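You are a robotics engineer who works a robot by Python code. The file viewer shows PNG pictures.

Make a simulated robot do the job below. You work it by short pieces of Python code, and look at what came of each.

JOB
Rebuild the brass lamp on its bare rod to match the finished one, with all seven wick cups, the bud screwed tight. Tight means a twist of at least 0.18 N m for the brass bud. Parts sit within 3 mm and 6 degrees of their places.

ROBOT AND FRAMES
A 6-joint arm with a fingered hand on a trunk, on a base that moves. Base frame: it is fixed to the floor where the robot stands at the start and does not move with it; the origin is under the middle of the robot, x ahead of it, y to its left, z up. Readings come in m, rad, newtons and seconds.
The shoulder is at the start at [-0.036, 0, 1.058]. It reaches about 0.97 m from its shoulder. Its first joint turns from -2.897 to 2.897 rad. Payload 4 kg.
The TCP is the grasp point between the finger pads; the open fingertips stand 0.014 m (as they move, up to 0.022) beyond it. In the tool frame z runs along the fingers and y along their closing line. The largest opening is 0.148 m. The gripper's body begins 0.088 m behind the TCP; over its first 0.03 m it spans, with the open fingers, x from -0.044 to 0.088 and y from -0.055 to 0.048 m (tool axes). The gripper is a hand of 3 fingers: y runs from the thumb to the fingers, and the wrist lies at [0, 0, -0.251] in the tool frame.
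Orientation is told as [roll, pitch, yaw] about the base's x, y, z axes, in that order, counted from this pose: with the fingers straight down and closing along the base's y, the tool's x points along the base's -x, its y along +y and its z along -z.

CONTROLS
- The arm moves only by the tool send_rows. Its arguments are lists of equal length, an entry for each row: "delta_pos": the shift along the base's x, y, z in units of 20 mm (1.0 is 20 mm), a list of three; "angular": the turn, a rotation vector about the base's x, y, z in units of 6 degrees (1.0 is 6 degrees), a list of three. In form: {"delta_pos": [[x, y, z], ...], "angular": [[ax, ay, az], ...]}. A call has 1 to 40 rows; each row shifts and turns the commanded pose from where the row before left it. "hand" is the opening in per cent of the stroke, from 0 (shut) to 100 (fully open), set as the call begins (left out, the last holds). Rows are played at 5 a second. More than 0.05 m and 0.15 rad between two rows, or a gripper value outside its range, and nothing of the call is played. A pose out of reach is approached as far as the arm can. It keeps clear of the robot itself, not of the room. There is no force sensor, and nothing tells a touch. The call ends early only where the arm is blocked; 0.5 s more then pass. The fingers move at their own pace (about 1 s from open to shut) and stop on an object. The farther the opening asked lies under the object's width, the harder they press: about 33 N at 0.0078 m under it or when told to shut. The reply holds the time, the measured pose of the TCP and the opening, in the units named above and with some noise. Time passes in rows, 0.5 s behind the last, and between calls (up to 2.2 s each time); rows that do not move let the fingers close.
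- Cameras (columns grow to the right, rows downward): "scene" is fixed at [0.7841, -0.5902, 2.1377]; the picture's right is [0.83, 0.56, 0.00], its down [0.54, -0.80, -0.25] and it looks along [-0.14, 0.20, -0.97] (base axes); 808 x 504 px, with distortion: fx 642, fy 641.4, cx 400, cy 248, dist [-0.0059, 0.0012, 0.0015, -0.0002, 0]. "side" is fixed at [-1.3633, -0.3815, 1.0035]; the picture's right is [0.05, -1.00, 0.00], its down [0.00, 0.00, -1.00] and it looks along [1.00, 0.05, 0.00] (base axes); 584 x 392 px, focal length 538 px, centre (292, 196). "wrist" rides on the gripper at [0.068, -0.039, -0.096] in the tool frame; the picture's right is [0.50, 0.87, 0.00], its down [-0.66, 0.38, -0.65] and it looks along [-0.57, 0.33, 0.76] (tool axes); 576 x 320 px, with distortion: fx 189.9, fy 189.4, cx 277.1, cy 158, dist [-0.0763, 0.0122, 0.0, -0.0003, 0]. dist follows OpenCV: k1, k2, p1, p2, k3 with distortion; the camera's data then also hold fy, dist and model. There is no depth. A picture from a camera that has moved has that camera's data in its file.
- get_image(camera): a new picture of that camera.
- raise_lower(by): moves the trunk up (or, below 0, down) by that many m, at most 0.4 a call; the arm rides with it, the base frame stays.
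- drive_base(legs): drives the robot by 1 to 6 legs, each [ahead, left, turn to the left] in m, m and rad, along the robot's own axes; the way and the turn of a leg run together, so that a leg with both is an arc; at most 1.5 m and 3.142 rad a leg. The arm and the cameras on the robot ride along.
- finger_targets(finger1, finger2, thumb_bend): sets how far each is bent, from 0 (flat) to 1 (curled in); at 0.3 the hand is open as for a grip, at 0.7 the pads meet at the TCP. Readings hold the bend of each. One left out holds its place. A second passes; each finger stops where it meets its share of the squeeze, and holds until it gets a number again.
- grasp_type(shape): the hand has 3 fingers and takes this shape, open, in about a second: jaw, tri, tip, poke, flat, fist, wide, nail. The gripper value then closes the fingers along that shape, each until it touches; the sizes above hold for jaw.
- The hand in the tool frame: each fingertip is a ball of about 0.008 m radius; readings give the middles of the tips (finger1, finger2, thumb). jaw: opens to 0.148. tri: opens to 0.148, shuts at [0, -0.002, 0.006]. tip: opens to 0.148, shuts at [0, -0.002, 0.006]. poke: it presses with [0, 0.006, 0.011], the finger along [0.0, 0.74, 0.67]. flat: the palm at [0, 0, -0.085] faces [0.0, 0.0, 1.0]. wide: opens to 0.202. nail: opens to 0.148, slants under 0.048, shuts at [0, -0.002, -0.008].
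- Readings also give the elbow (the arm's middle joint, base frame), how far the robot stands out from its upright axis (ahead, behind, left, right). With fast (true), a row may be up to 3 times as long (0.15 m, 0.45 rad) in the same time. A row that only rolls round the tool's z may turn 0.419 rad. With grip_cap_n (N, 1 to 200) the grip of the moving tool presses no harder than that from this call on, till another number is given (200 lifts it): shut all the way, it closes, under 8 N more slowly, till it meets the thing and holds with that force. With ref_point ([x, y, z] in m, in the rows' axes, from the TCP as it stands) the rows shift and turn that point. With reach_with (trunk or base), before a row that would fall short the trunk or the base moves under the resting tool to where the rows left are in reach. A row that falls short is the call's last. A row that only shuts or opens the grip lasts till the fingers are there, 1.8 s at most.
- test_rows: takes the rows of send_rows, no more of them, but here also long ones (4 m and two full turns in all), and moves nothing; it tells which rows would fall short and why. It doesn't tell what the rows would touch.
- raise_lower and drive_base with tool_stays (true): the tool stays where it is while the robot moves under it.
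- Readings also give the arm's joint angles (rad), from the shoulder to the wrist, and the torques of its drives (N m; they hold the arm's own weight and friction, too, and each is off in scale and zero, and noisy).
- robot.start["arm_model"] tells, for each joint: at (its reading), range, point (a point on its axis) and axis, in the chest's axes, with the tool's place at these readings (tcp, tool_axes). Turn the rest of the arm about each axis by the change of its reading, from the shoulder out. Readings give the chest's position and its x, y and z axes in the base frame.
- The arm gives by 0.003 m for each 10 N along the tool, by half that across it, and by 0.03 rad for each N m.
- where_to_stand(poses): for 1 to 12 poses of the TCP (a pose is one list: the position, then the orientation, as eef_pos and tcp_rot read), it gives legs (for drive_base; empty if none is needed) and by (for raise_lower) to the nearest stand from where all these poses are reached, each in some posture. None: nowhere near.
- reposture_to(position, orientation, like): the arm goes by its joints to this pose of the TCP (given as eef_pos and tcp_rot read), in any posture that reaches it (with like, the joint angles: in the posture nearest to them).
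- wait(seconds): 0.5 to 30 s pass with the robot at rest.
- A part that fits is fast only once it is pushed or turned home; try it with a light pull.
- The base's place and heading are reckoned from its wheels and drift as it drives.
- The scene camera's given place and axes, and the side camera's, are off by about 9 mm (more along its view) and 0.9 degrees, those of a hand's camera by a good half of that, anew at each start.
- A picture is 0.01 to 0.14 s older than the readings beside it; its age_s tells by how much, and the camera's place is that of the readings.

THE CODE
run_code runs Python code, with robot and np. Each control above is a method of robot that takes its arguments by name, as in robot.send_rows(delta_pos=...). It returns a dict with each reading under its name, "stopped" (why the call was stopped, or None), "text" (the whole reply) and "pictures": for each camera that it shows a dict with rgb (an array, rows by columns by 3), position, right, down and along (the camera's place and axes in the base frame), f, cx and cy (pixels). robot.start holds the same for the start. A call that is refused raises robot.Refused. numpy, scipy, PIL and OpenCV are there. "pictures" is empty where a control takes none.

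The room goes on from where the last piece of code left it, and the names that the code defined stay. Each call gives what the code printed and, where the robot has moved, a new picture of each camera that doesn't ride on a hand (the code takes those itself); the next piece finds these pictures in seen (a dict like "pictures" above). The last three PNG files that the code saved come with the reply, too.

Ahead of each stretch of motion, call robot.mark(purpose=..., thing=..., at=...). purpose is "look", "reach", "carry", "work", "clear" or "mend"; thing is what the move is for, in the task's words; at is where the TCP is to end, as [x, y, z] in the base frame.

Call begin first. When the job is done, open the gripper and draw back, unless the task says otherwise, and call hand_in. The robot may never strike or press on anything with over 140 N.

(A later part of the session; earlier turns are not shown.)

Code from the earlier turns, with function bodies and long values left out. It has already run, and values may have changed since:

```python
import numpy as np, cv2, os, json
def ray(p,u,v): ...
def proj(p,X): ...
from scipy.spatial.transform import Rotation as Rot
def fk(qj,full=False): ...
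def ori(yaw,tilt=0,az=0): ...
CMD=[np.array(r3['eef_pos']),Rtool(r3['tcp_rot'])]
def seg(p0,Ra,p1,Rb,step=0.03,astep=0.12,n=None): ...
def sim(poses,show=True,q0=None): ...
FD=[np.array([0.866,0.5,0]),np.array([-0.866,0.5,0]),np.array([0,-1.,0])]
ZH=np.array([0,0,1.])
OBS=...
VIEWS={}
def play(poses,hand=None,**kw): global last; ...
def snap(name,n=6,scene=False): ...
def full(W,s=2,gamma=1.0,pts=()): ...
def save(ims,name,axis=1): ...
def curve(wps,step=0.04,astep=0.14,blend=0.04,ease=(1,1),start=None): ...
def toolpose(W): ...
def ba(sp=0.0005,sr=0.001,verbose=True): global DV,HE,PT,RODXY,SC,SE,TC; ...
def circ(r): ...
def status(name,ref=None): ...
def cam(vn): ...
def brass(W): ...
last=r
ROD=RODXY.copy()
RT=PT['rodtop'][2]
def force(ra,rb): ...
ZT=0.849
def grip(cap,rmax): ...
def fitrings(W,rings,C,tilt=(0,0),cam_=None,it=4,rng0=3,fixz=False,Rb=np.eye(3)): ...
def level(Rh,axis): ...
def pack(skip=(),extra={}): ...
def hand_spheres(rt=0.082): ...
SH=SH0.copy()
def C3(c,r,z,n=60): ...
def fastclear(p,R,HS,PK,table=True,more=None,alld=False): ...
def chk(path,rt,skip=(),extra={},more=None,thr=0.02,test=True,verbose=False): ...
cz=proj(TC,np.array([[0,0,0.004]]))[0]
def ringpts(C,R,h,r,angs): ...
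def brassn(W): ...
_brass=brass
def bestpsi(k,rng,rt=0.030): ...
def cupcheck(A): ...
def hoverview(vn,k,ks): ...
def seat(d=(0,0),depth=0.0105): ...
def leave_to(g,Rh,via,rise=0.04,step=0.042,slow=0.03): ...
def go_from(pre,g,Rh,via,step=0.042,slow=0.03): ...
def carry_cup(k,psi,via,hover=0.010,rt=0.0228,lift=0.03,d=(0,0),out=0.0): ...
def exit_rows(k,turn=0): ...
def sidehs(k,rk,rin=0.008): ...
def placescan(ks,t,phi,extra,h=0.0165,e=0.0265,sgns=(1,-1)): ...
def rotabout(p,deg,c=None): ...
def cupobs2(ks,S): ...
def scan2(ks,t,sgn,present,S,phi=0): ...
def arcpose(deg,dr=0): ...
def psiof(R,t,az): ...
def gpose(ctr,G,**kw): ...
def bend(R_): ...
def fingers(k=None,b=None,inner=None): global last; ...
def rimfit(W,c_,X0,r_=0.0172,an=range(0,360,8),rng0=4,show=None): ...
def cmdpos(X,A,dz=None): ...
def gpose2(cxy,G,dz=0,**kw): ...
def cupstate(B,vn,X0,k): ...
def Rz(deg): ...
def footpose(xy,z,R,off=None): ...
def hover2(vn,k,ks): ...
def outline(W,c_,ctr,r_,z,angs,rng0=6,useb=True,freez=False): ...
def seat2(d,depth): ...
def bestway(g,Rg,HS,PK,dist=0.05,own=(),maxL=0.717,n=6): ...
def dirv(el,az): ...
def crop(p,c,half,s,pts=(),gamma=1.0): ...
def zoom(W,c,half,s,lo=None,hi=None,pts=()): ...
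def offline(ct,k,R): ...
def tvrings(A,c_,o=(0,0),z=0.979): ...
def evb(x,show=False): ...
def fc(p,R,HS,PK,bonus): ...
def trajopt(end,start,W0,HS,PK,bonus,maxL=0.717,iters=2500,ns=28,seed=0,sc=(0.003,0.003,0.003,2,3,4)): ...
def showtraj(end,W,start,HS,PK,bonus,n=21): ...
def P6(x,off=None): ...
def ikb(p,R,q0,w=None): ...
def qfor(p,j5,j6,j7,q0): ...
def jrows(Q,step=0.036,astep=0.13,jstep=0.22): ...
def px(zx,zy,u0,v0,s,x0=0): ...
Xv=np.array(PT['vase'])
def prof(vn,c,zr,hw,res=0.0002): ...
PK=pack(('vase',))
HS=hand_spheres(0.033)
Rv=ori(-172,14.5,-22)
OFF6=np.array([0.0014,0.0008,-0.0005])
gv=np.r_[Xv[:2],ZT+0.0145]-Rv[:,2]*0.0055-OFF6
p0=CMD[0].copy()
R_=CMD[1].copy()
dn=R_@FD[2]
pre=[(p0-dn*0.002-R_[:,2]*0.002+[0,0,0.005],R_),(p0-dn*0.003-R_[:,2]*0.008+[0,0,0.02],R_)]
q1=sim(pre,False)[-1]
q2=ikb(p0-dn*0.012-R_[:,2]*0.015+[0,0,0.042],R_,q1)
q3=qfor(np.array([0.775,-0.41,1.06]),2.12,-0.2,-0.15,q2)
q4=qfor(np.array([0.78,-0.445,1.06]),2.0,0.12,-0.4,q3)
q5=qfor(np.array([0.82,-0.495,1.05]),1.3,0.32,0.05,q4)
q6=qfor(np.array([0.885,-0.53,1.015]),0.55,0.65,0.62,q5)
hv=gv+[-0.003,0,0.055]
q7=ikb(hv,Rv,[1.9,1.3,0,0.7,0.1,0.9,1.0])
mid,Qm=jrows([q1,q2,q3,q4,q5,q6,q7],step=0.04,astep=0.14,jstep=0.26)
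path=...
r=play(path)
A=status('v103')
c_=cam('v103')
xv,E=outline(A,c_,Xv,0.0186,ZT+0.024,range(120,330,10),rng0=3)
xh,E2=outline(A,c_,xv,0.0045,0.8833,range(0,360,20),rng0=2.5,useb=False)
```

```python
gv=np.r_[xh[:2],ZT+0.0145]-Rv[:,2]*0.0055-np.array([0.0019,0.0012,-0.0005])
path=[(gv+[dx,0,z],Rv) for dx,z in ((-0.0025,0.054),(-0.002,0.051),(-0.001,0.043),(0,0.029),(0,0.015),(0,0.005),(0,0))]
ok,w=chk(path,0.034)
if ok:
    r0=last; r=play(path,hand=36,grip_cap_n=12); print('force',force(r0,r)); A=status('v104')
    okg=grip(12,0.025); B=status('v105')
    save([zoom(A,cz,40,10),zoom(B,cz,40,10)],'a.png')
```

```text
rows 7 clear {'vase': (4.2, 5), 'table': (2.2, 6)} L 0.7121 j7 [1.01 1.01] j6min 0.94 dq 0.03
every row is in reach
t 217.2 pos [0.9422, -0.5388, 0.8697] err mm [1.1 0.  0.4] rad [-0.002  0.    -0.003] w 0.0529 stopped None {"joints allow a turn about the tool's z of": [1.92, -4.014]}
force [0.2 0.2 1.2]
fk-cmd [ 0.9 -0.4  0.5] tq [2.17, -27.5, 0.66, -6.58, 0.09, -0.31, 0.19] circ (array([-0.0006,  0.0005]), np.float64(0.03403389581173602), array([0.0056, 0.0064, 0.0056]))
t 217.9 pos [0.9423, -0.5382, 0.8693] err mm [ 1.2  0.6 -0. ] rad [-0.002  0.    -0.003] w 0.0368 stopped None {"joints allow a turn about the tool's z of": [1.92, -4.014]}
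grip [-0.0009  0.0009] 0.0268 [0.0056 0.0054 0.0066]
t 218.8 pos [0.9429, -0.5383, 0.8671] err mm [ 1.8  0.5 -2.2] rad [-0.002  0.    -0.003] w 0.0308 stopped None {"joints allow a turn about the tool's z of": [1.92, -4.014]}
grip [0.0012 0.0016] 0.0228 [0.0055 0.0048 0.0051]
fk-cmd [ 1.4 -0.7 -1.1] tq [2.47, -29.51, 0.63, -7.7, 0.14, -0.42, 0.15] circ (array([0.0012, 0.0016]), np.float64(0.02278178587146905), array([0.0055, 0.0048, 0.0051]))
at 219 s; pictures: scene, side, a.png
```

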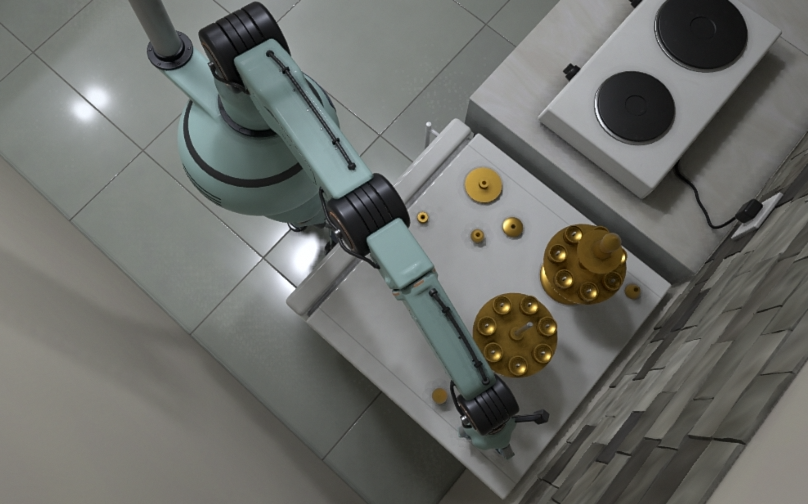

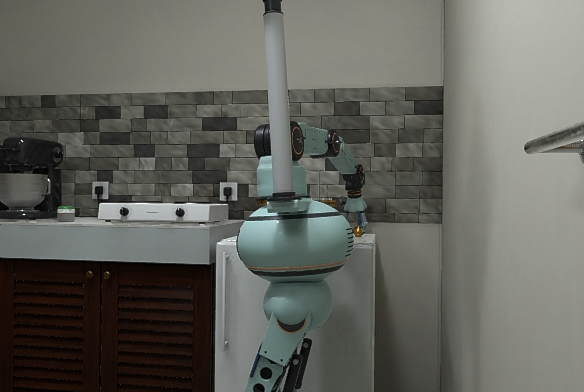

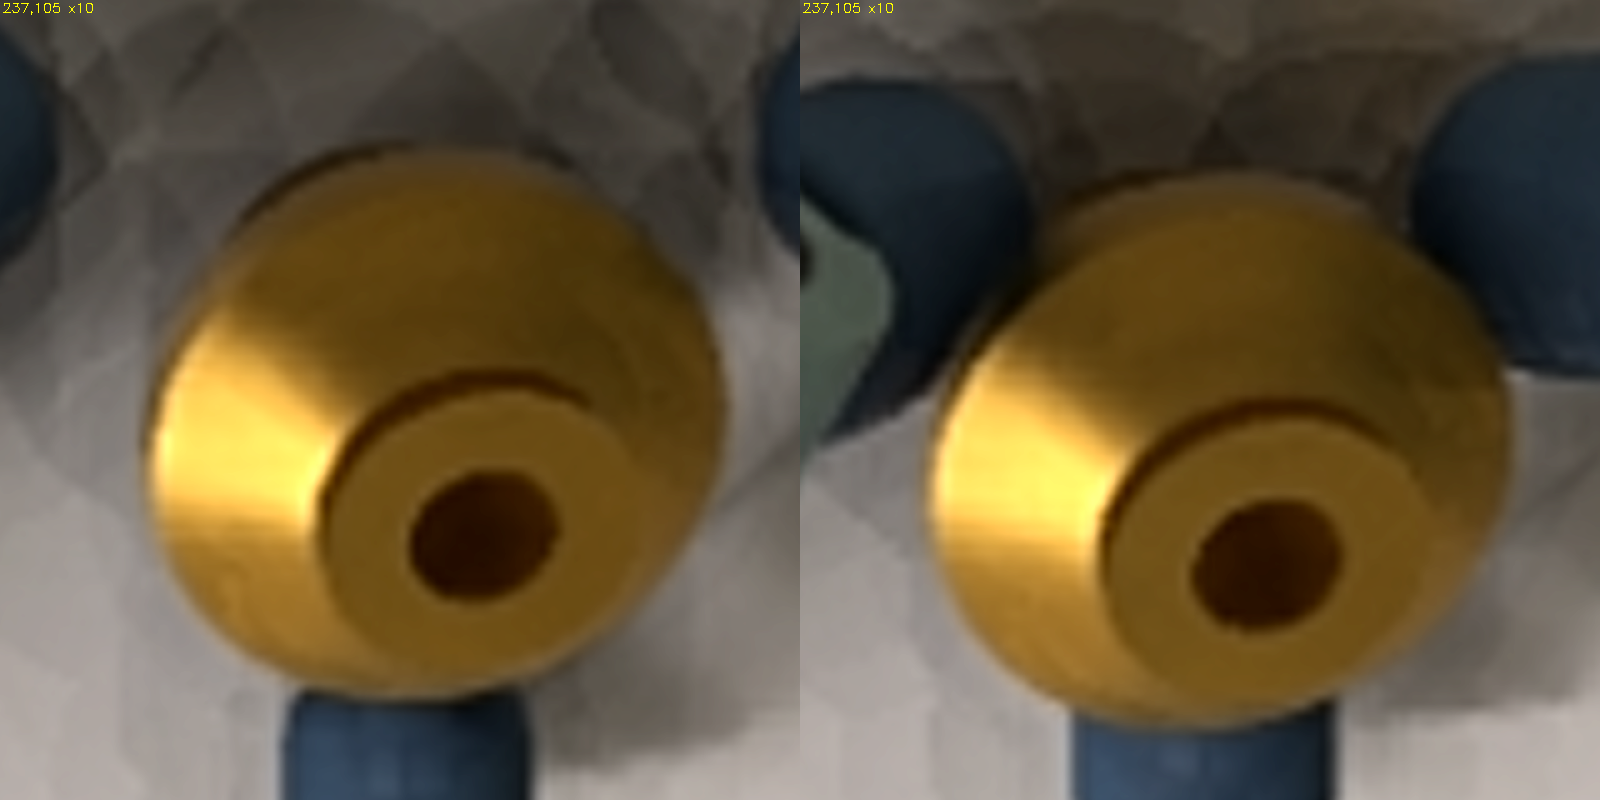

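```python
robot.mark(purpose='carry',thing='vase-shaped part',at=[0.873,-0.373,1.04])
p0=CMD[0].copy(); r=play([(p0+[0,0,0.005],Rv),(p0+[-0.002,0.001,0.016],Rv)]); B2=status('v106')
DNv=Rv.T@-ZH
def basis(ax):
    w=np.cross(ZH,ax); s=np.linalg.norm(w); return Rot.from_rotvec(w/max(s,1e-12)*np.arctan2(s,ax[2])).as_matrix()
def vasefit(W,C0,ax0=DNv):
    global brass
    brass=brassn
    try: return fitrings(W,[(0,0.0045,np.arange(0,360,12),False),(0,0.0100,np.arange(-110,10,10),False),(0.0103,0.0186,np.r_[np.arange(50,136,6),np.arange(165,250,6)],True)],np.array(C0,float),Rb=basis(ax0),rng0=2.5)
    finally: brass=_brass
C0=0.0055*ZH-DNv*0.0198
Ca,Ra,Ea=vasefit(A,C0); Cb,Rb,Eb=vasefit(B,Ca+[-0.0005,0,-0.002]); Cc,Rc,Ec=vasefit(B2,Cb); print('true axis',np.round(DNv,3),'expected top',np.round(C0*1e3,1))
save([zoom(A,cz,40,7,pts=Ea),zoom(B,cz,40,7,pts=Eb),zoom(B2,cz,40,7,pts=Ec)],'a.png')
```

```text
t 219.7 pos [0.9393, -0.5374, 0.8832] err mm [ 0.2  0.4 -2.1] rad [-0.002 -0.002 -0.003] w 0.0309 stopped None {"joints allow a turn about the tool's z of": [1.92, -4.014]}
fk-cmd [ 1.2 -1.  -0.6] tq [2.11, -29.78, 0.45, -8.36, 0.13, -0.36, 0.21] circ (array([0.0005, 0.0011]), np.float64(0.022325635613485256), array([0.0049, 0.0048, 0.0051]))
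top [  5.59   1.74 -14.61] axis [-0.233 -0.1    0.967] res 0.09 sd [0.16 0.11 0.22 3.42 3.37]
top [  4.91   1.01 -17.  ] axis [-0.237 -0.105  0.966] res 0.11 sd [0.16 0.1  0.21 3.06 3.01]
top [  4.78   0.95 -17.26] axis [-0.243 -0.108  0.964] res 0.092 sd [0.17 0.11 0.22 2.7  3.  ]
true axis [-0.217 -0.125  0.968] expected top [  4.3   2.5 -13.7]
at 220 s; pictures: scene, side, a.png
```

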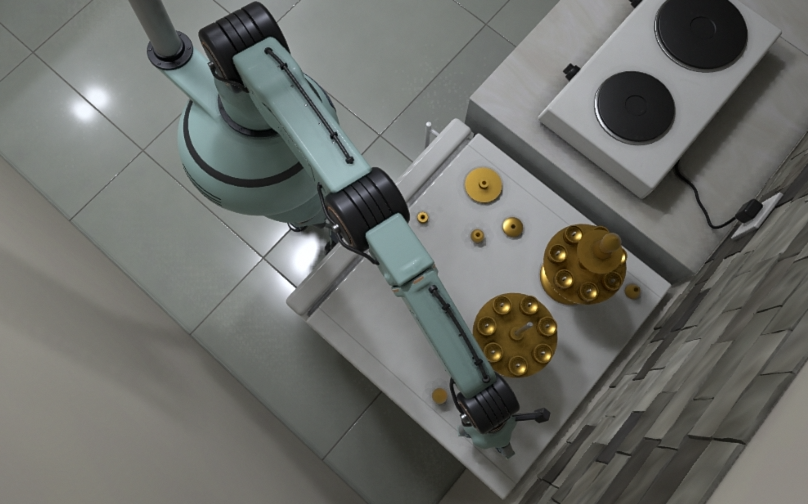

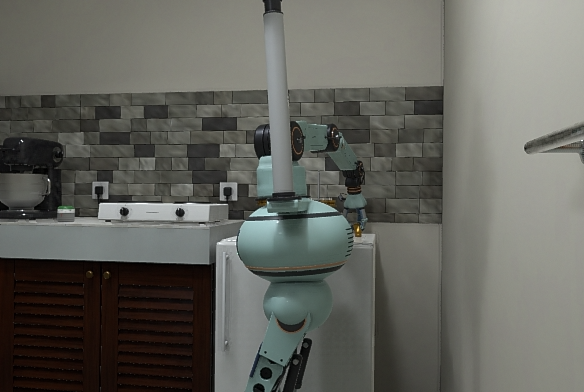

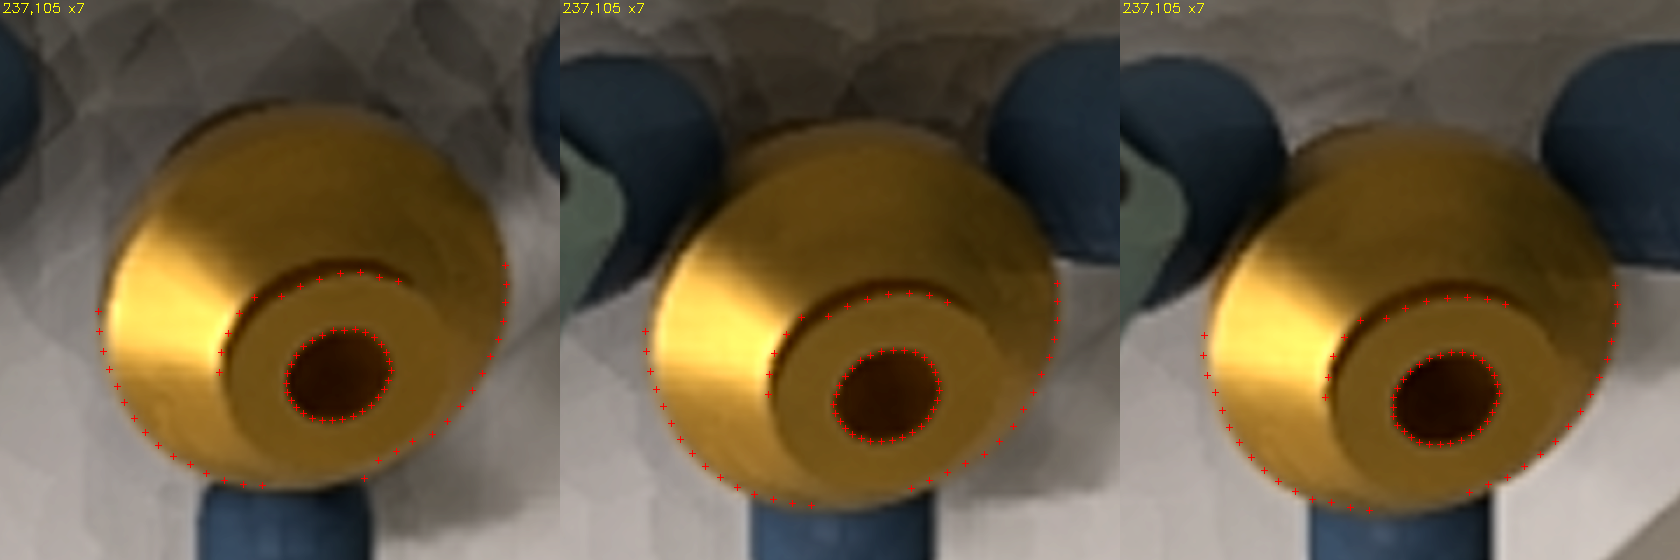

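```python
OBS.pop('vase',None)
axv=np.array([-0.227,-0.133,0.965]); axv/=np.linalg.norm(axv); topv=np.array([0.0036,0.00175,-0.01585]); hb=topv+axv*0.0343
Rh=level(Rv,axv); Rh=Rz(8)@Rh
VS=np.array([np.r_[topv+axv*0.011,0.0187],np.r_[topv+axv*0.0255,0.0125]])
tgt=np.r_[ROD[:2],RT+0.029]-Rh@hb-np.array([0.0012,0.0014,-0.0005]); p0=CMD[0].copy()
path=curve([(p0+[-0.012,0.005,0.10],Rv),(np.array([0.905,-0.49,1.10]),Rz(4)@Rv),(tgt+[0.006,-0.035,0.008],Rh),(tgt,Rh)],step=0.04,blend=0.04)
ok,w=chk(path,0.0225,more=VS,skip=('table',))
def tipfit(W,c_,X0=None,r_=0.00275,z=None):
    z=RT if z is None else z; return outline(W,c_,ROD if X0 is None else X0,r_,z,range(0,360,20),rng0=2.5,useb=False)
if ok and w>0.01:
    r=play(path); A=status('v107'); c_=cam('v107'); print('toolpose-cmd',np.round((toolpose(A)[0]-CMD[0])*1e3,1))
    pts=np.r_[np.array(C3(ROD,0.00275,RT,8)),np.array(C3(ROD,0.012,0.9945,16))]
    save([full(A,2,pts=proj(c_,pts)),zoom(A,cz+[0,-20],50,6,pts=proj(c_,pts))],'a.png')
```

```text
rows 11 clear {} L 0.708 j7 [0.98 1.06] j6min 0.94 dq 0.08
every row is in reach
t 222.3 pos [0.8755, -0.3745, 1.1699] err mm [ 0.2 -0.7  1.7] rad [-0.003  0.     0.004] w 0.0295 stopped None {"joints allow a turn about the tool's z of": [1.92, -4.014]}
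fk-cmd [ 0.1 -0.1  1.1] tq [2.1, -22.96, 0.38, -8.05, 0.22, -0.41, 0.14] circ (array([-0.0003, -0.0009]), np.float64(0.020289252183921382), array([0.0042, 0.0041, 0.0051]))
toolpose-cmd [0.6 0.9 1.1]
at 222 s; pictures: scene, side, a.png
```

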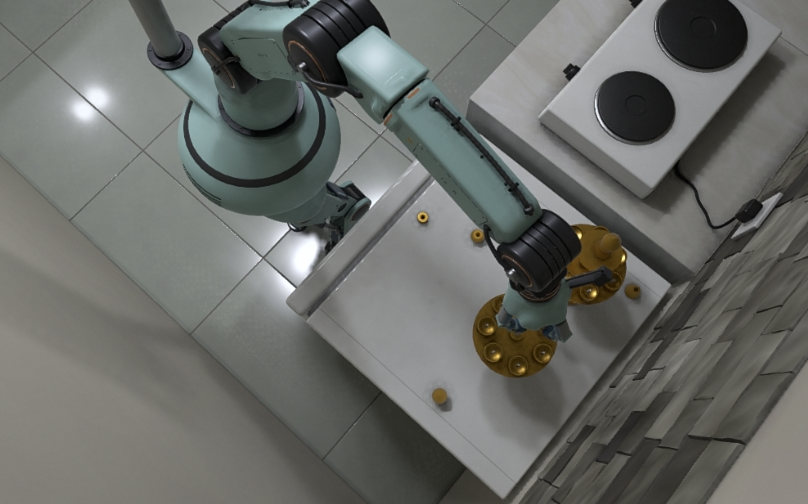

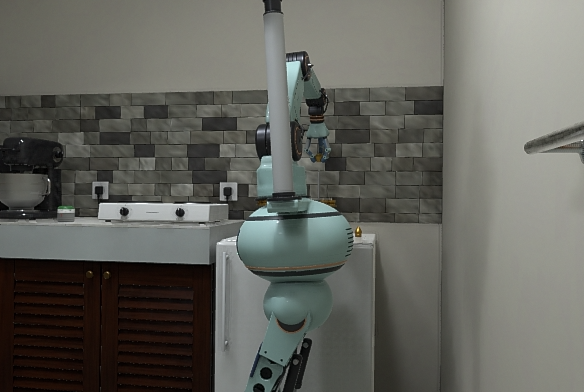

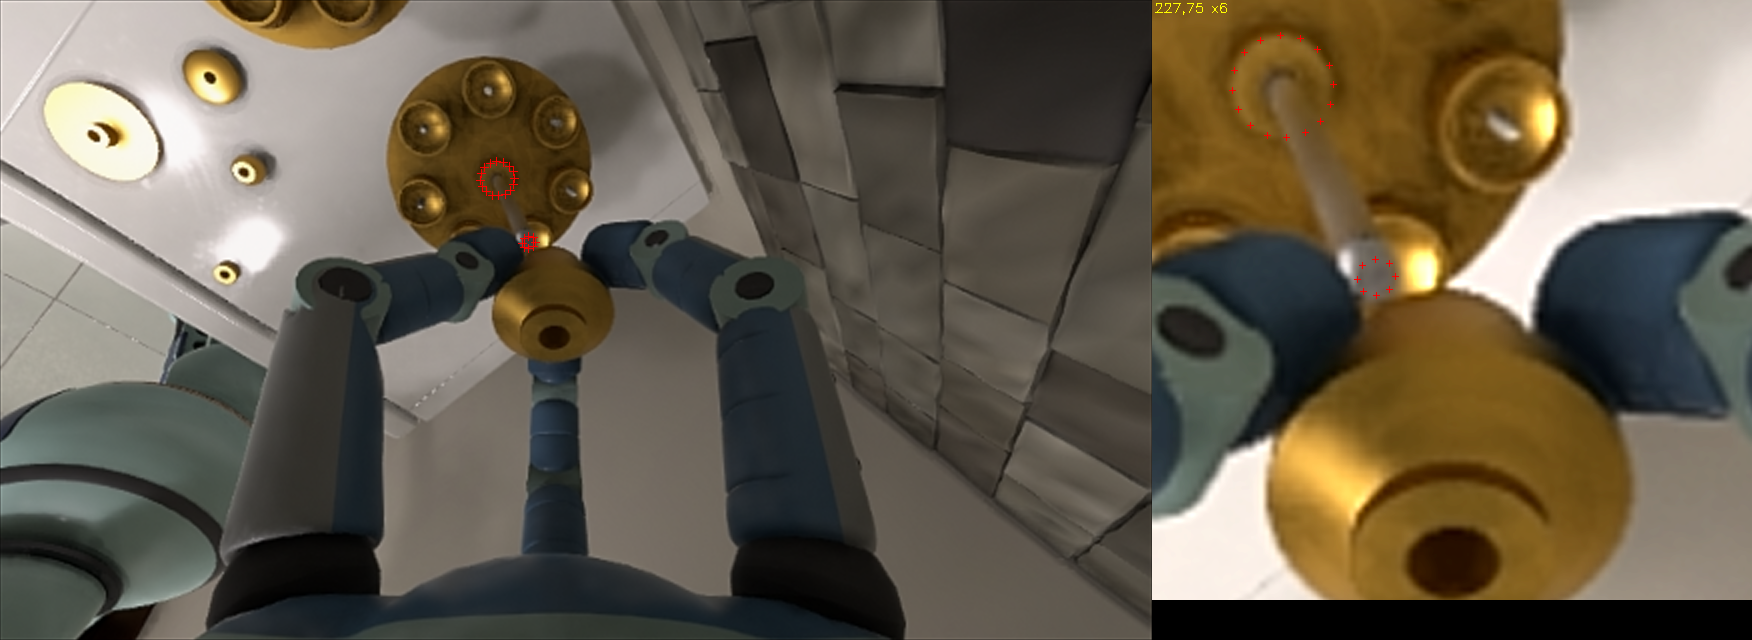

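```python
def vasefit(W,C0,ax0,rng0=2.5):
    global brass
    brass=brassn
    try: return fitrings(W,[(0,0.0045,np.arange(0,360,12),False),(0,0.0100,np.arange(-90,31,10),False),(0.0103,0.0186,np.r_[np.arange(45,125,6),np.arange(175,255,6)],True)],np.array(C0,float),Rb=basis(ax0),rng0=rng0)
    finally: brass=_brass
hp=np.array(px(1454,562,227,75,6,1152)); rr=ray(TC,*hp); C0=TC['position']+rr*((-0.0215-TC['position'][2])/rr[2])
Cn,Rn,En=vasefit(A,C0,ZH); Cn,Rn,En=vasefit(A,Cn,Rn[:,2],1.5)
def vaseoverlay(C,R): return proj(TC,np.r_[ringpts(C,R,0.0343,0.0115,range(-100,41,14)),ringpts(C,R,0.0303,0.0115,range(-100,41,14)),ringpts(C,R,0.0103,0.0186,range(0,360,20))])
rayd=(Cn-TC['position'])/np.linalg.norm(Cn-TC['position']); Cn2=Cn+rayd*0.002
print(np.round(Cn2*1e3,1))
save([zoom(A,cz+[0,5],40,10,pts=En),zoom(A,cz+[0,5],40,10,pts=vaseoverlay(Cn2,Rn))],'a.png')
xt,Et=tipfit(A,c_); xh,_=outline(A,c_,ROD,0.012,0.9945,range(-40,130,12),rng0=2,useb=False)
```

```text
top [  0.84  -1.04 -20.51] axis [-0.077  0.011  0.997] res 0.1 sd [0.13 0.08 0.17 2.63 3.39]
top [  0.84  -1.04 -20.52] axis [-0.077  0.011  0.997] res 0.094 sd [0.13 0.08 0.17 2.54 3.27]
[ -0.3  -0.4 -19.1]
ctr off [ 0.6 -1.9  0. ] res 0.21
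ctr off [-0.3  0.4 -0. ] res 0.06
at 222 s; pictures: a.png
```

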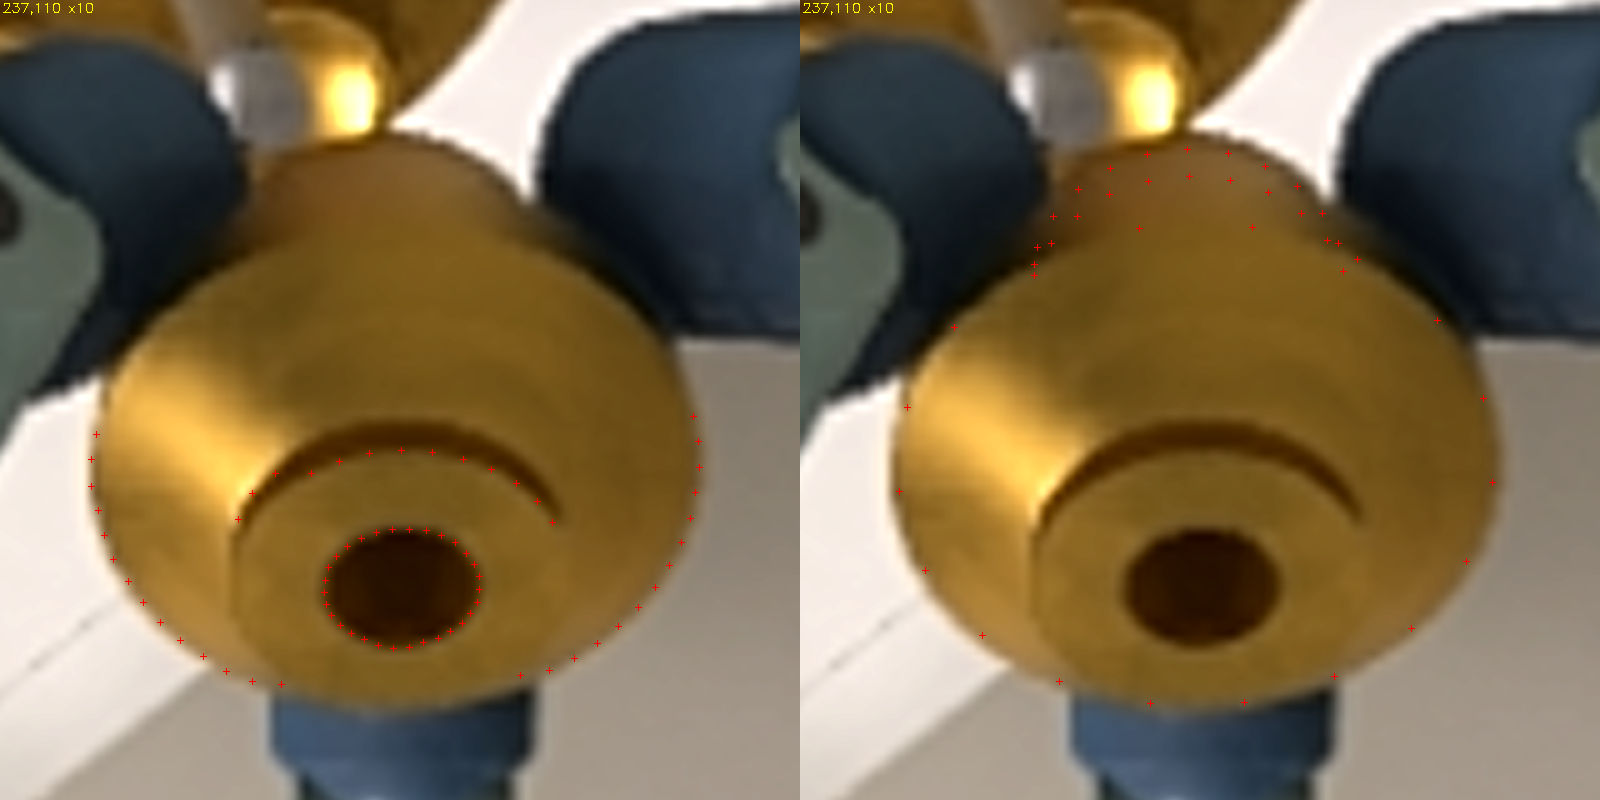

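```python
A0=VIEWS['v104']; Ct=np.array([0.0044,0.0025,-0.0132]); Rt0=basis(DNv)
def vfit2(W,C0,ax0,rb=0.012,an=np.arange(-62,15,7),fixax=False):
    global brass
    brass=brassn
    try: return fitrings(W,[(0,0.0045,np.arange(0,360,12),False),(0,0.0100,np.arange(-90,31,10),False),(0.0103,0.0191,np.r_[np.arange(45,125,6),np.arange(175,255,6)],True),(0.0343,rb,np.repeat(an,3),False)],np.array(C0,float),Rb=basis(ax0),rng0=2.5)
    finally: brass=_brass
for rb in (0.0115,0.012,0.0125):
    Cq,Rq,Eq=vfit2(A,Cn2,np.array([-0.04,-0.01,0.999]),rb,np.arange(-35,20,6)); print('  bottom',np.round((Cq+Rq[:,2]*0.0343)*1e3,1))
def ov(C,R,rb): return proj(TC,np.r_[ringpts(C,R,0.0343,rb,range(-120,41,10)),ringpts(C,R,0.0103,0.0191,range(0,360,20))])
save([crop(A0,cz,40,10,pts=ov(Ct,Rt0,0.012),gamma=0.55),crop(A,cz+[0,5],40,10,pts=Eq,gamma=0.8)],'a.png')
```

```text
top [  0.56  -0.86 -20.03] axis [-0.051 -0.008  0.999] res 0.065 sd [0.09 0.06 0.12 2.21 1.44]
  bottom [-1.2 -1.1 14.2]
top [  0.03  -0.54 -19.37] axis [-0.061 -0.006  0.998] res 0.068 sd [0.09 0.06 0.12 2.25 1.46]
  bottom [-2.1 -0.7 14.9]
top [ -0.42  -0.28 -18.82] axis [-0.072 -0.001  0.997] res 0.074 sd [0.08 0.05 0.1  2.25 1.41]
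  bottom [-2.9 -0.3 15.4]
at 222 s; pictures: a.png
```

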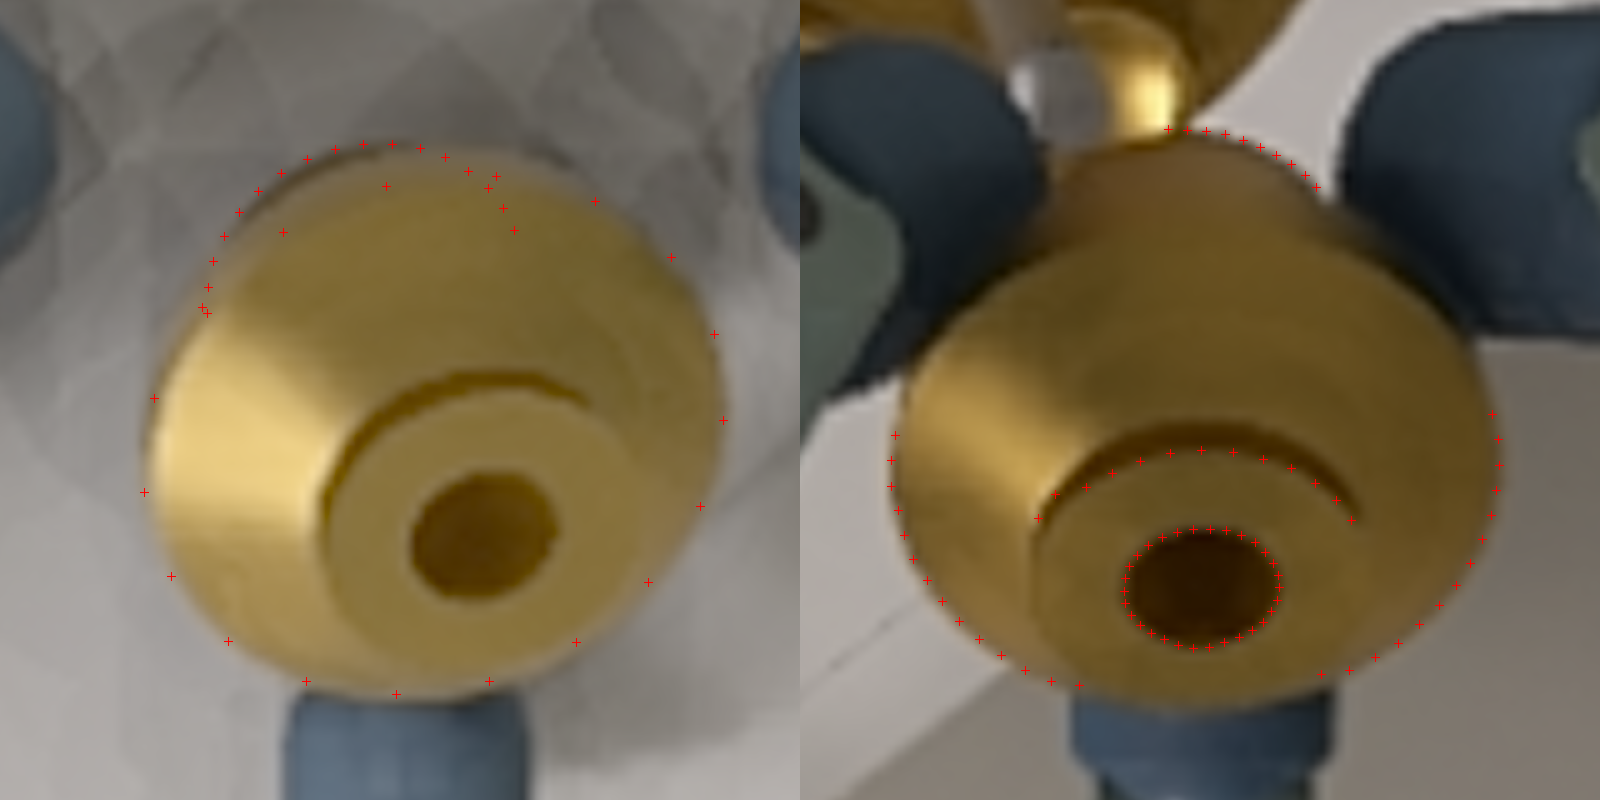

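```python
axv=np.array([-0.052,-0.007,0.9986]); hb=np.array([-0.0015,-0.0008,0.0147])
Rh=level(CMD[1],axv); RC2=np.array([0.8752,-0.3729])
tgt=np.r_[RC2,RT+0.026]-Rh@hb
path=seg(CMD[0],CMD[1],tgt,Rh,n=3)
ok,w=chk(path,0.021,skip=('table',))
if ok:
    r=play(path,grip_cap_n=7); A=status('v108'); c_=cam('v108'); pt,Rt_=toolpose(A); print('toolpose-cmd',np.round((pt-CMD[0])*1e3,1))
    Cq,Rq,Eq=vfit2(A,Cq,axv,0.0118,np.arange(-35,20,6)); hbn=Cq+Rq[:,2]*0.0343; print('  bottom',np.round(hbn*1e3,1),'world axis',np.round(Rt_@Rq[:,2],3))
    xh,_=outline(A,c_,ROD,0.012,0.9945,range(-40,130,12),rng0=2,useb=False); print('bottom - rod',np.round(((pt+Rt_@hbn)[:2]-xh[:2])*1e3,1),(pt+Rt_@hbn)[2]-RT)
    pts=np.r_[np.array(C3(xh,0.00275,RT,8)),np.array(C3(xh,0.012,0.9945,16))]
    save([zoom(A,cz+[0,-45],45,8,pts=proj(c_,pts)),crop(A,cz+[0,5],40,9,pts=Eq,gamma=0.8)],'a.png')
```

```text
rows 3 clear {} L 0.6946 j7 [1.06 1.06] j6min 1.21 dq 0.14
every row is in reach
t 223.4 pos [0.8776, -0.3737, 1.1614] err mm [ 1.5 -0.3 -0.1] rad [-0.003 -0.002  0.002] w 0.03 stopped None {"joints allow a turn about the tool's z of": [1.92, -4.014]}
fk-cmd [ 1.5 -1.   0. ] tq [2.09, -26.46, 0.61, -7.57, 0.14, -0.25, 0.2] circ (array([-0.001 ,  0.0001]), np.float64(0.021353629970459007), array([0.0049, 0.0051, 0.0051]))
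toolpose-cmd [ 2.5  0.9 -0.5]
top [ -0.02  -0.76 -19.52] axis [-0.059  0.002  0.998] res 0.078 sd [0.09 0.06 0.12 2.25 1.44]
  bottom [-2.  -0.7 14.7] world axis [-0.002 -0.011 -1.   ]
ctr off [-0.1  0.9 -0. ] res 0.06
bottom - rod [ 1.  -1.1] 0.025473756452238705
at 223 s; pictures: scene, side, a.png
```

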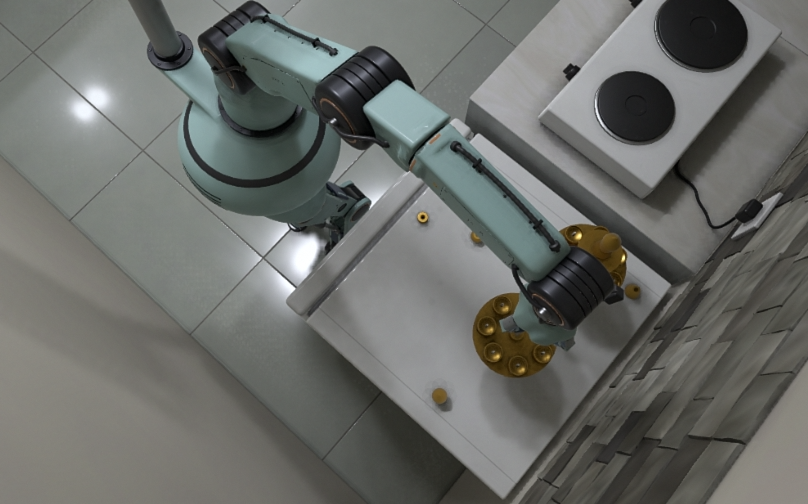

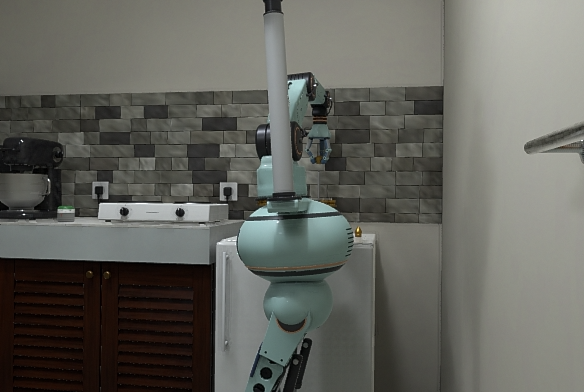

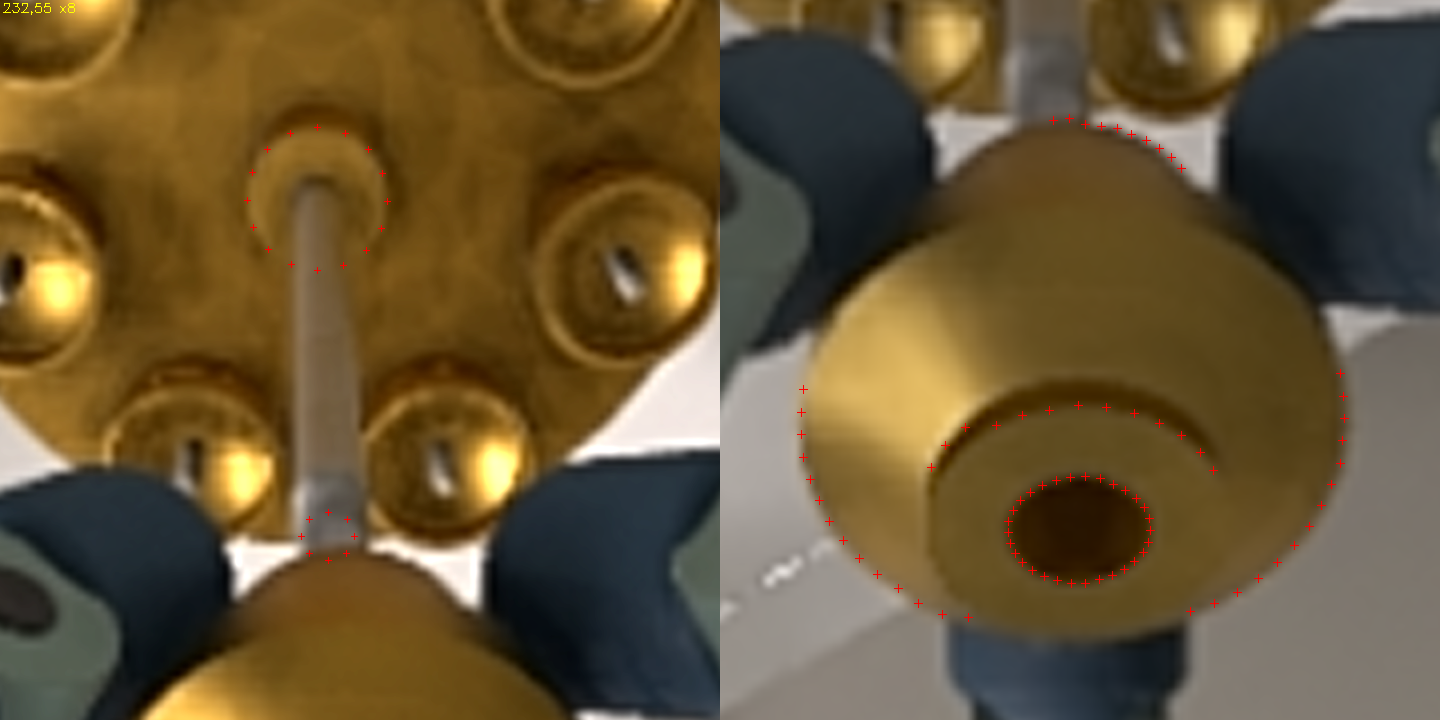

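```python
p0=CMD[0]+[-0.0006,0.0008,0]; r0=last
r=play([(p0-[0,0,z],Rh) for z in (0.006,0.015,0.021,0.0245,0.028,0.0308)]); A2=status('v109'); F=force(r0,r)
print('force',F,'z lag',round((np.mean([r['eef_pos'][2],fk(r['joint angles'])[0][2],toolpose(A2)[0][2]])-CMD[0][2])*1e3,1))
Cq2,Rq2,Eq=vfit2(A2,Cq,axv,0.0118,np.arange(-35,20,6))
save([crop(A,cz+[0,-5],45,8,gamma=0.8),crop(A2,cz+[0,-5],45,8,gamma=0.8)],'a.png')
```

```text
t 225.0 pos [0.8766, -0.3727, 1.1302] err mm [ 1.1 -0.1 -0.5] rad [-0.004 -0.003  0.002] w 0.0302 stopped None {"joints allow a turn about the tool's z of": [1.92, -4.014]}
fk-cmd [ 1.  -1.4 -0.5] tq [2.1, -25.77, 1.08, -7.82, 0.2, -0.21, 0.19] circ (array([-0.0003,  0.0003]), np.float64(0.020765186263649264), array([0.0038, 0.0053, 0.0048]))
force [-0.1 -0.2  0.4] z lag -0.2
top [  1.36  -0.05 -20.58] axis [-0.071  0.016  0.997] res 0.103 sd [0.09 0.06 0.12 2.57 1.86]
at 225 s; pictures: scene, side, a.png
```

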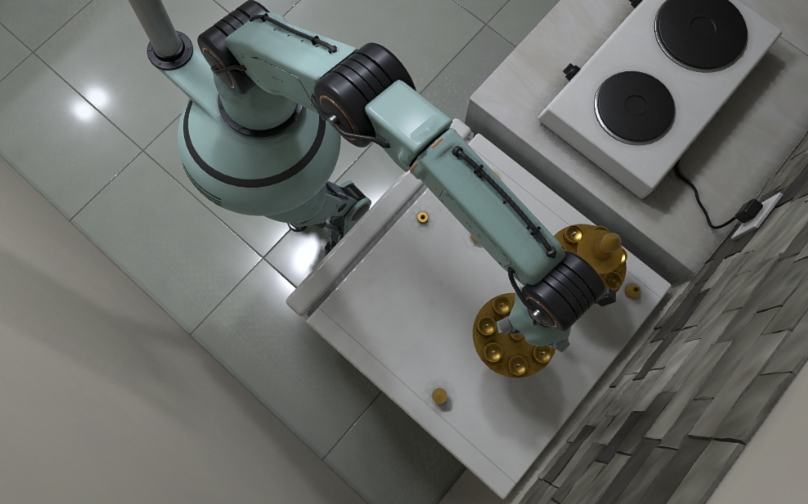

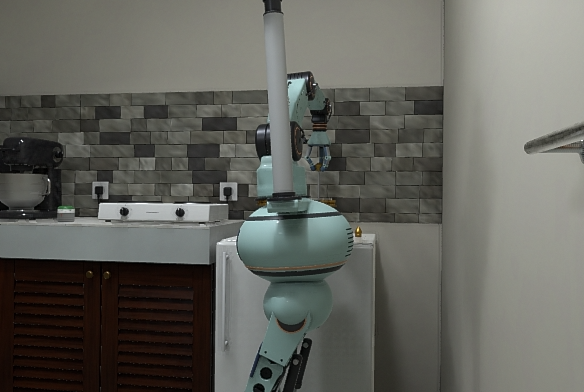

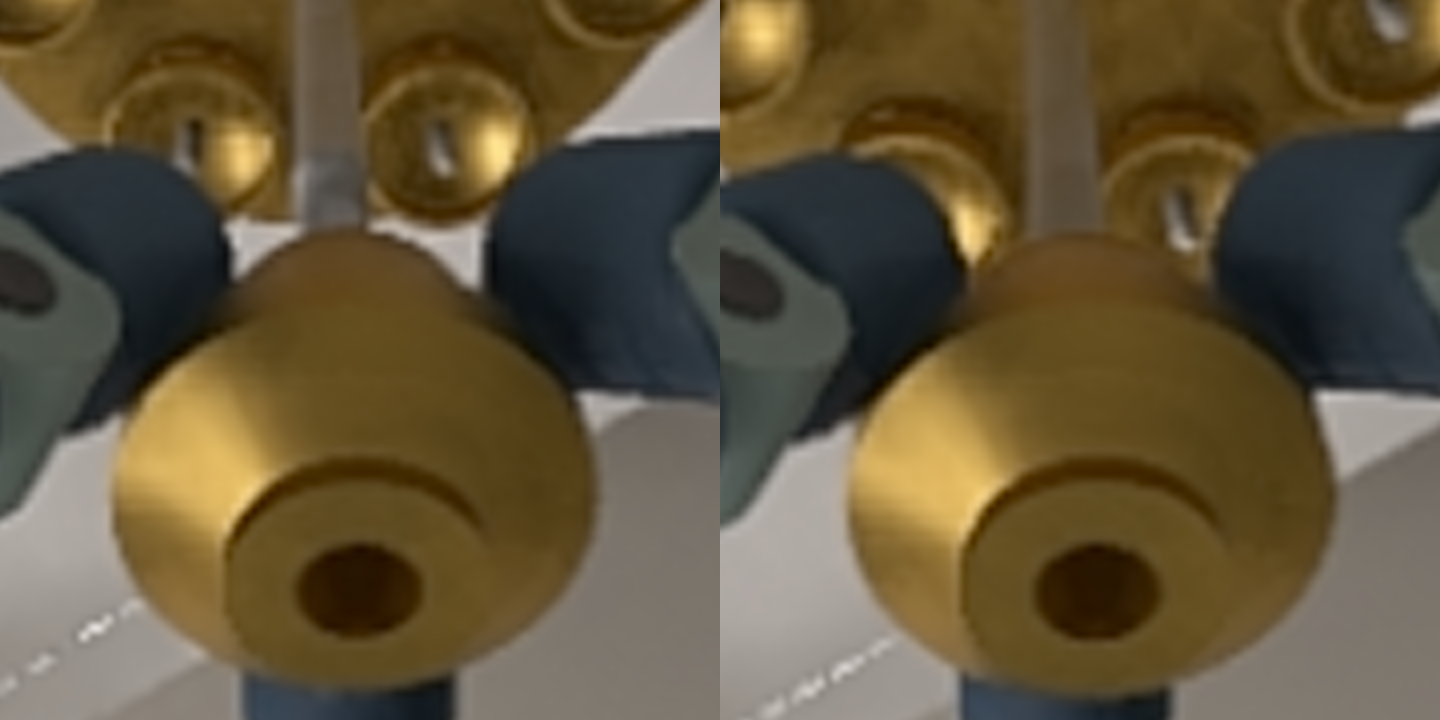

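```python
import inspect
r0=last; p0=CMD[0].copy(); Rh=CMD[1].copy()
robot.mark(purpose='carry',thing='vase',at=[float(p0[0]),float(p0[1]),1.044])
path=[(np.r_[p0[:2],z],Rh) for z in (1.126,1.119,1.108)]
r=play(path); print('force',force(r0,r),circ(r))
ez=np.mean([r['eef_pos'][2],fk(r['joint angles'])[0][2]])-CMD[0][2]; print('lag',ez)
F=force(r0,r)
if ez<0.0014 and F[2]<4:
    r1_=last
    path=[(np.r_[p0[:2],z],Rh) for z in (1.094,1.076,1.058,1.048,1.044)]
    r=play(path); print('force',force(r1_,r),circ(r))
A=snap('v110',6); save(full(A) if False else A['rgb'],'w.png') if False else None
```

```text
t 226.0 pos [0.8763, -0.3713, 1.1102] err mm [0.8 1.3 2.2] rad [-0.005 -0.002  0.002] w 0.0302 stopped None {"joints allow a turn about the tool's z of": [1.92, -4.014]}
force [ 0.2 -0.2 -0.3] (array([-0.0003,  0.0003]), np.float64(0.020765186263649264), array([0.0038, 0.0053, 0.0048]))
lag 0.0017941053576213672
at 226 s; pictures: scene, side
```

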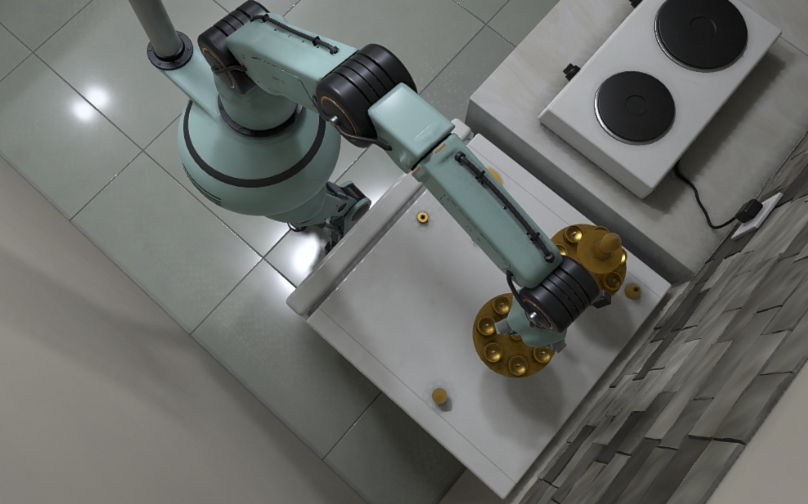

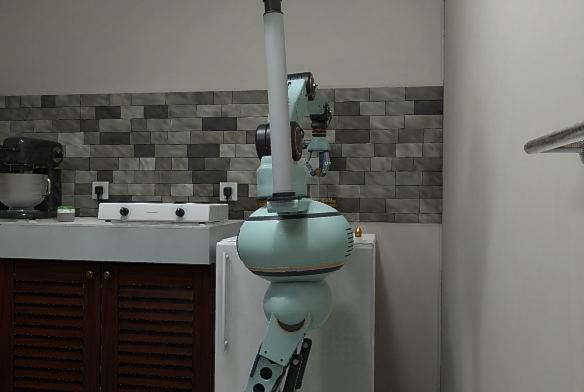

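```python
print(toolpose(A)[0],CMD[0]); save(full(A,2,0.8),'w.png')
```

```text
[ 0.8765 -0.3704  1.1084] [ 0.8755 -0.3726  1.108 ]
at 226 s; pictures: w.png
```

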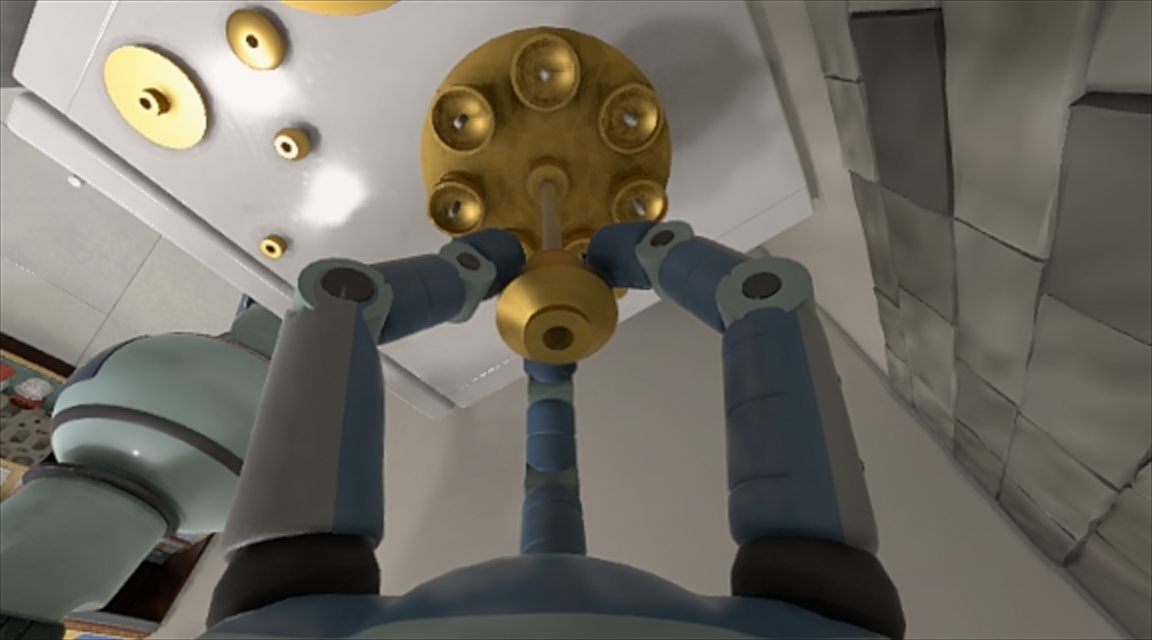

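```python
r1_=last
path=[(np.r_[p0[:2],z],Rh) for z in (1.098,1.080,1.060,1.048,1.044)]
r=play(path); print('force',force(r1_,r),circ(r))
A=snap('v111',6); print(toolpose(A)[0]); save(full(A,2,0.8),'w.png')
```

```text
t 227.5 pos [0.8768, -0.3739, 1.0437] err mm [ 1.3 -1.3 -0.3] rad [-0.005 -0.002  0.002] w 0.0296 stopped None {"joints allow a turn about the tool's z of": [1.92, -4.014]}
force [-0.7  0.8 -0. ] (array([-0.0003,  0.0003]), np.float64(0.020765186263649264), array([0.0038, 0.0053, 0.0048]))
[ 0.8766 -0.371   1.0432]
at 227 s; pictures: scene, side, w.png
```

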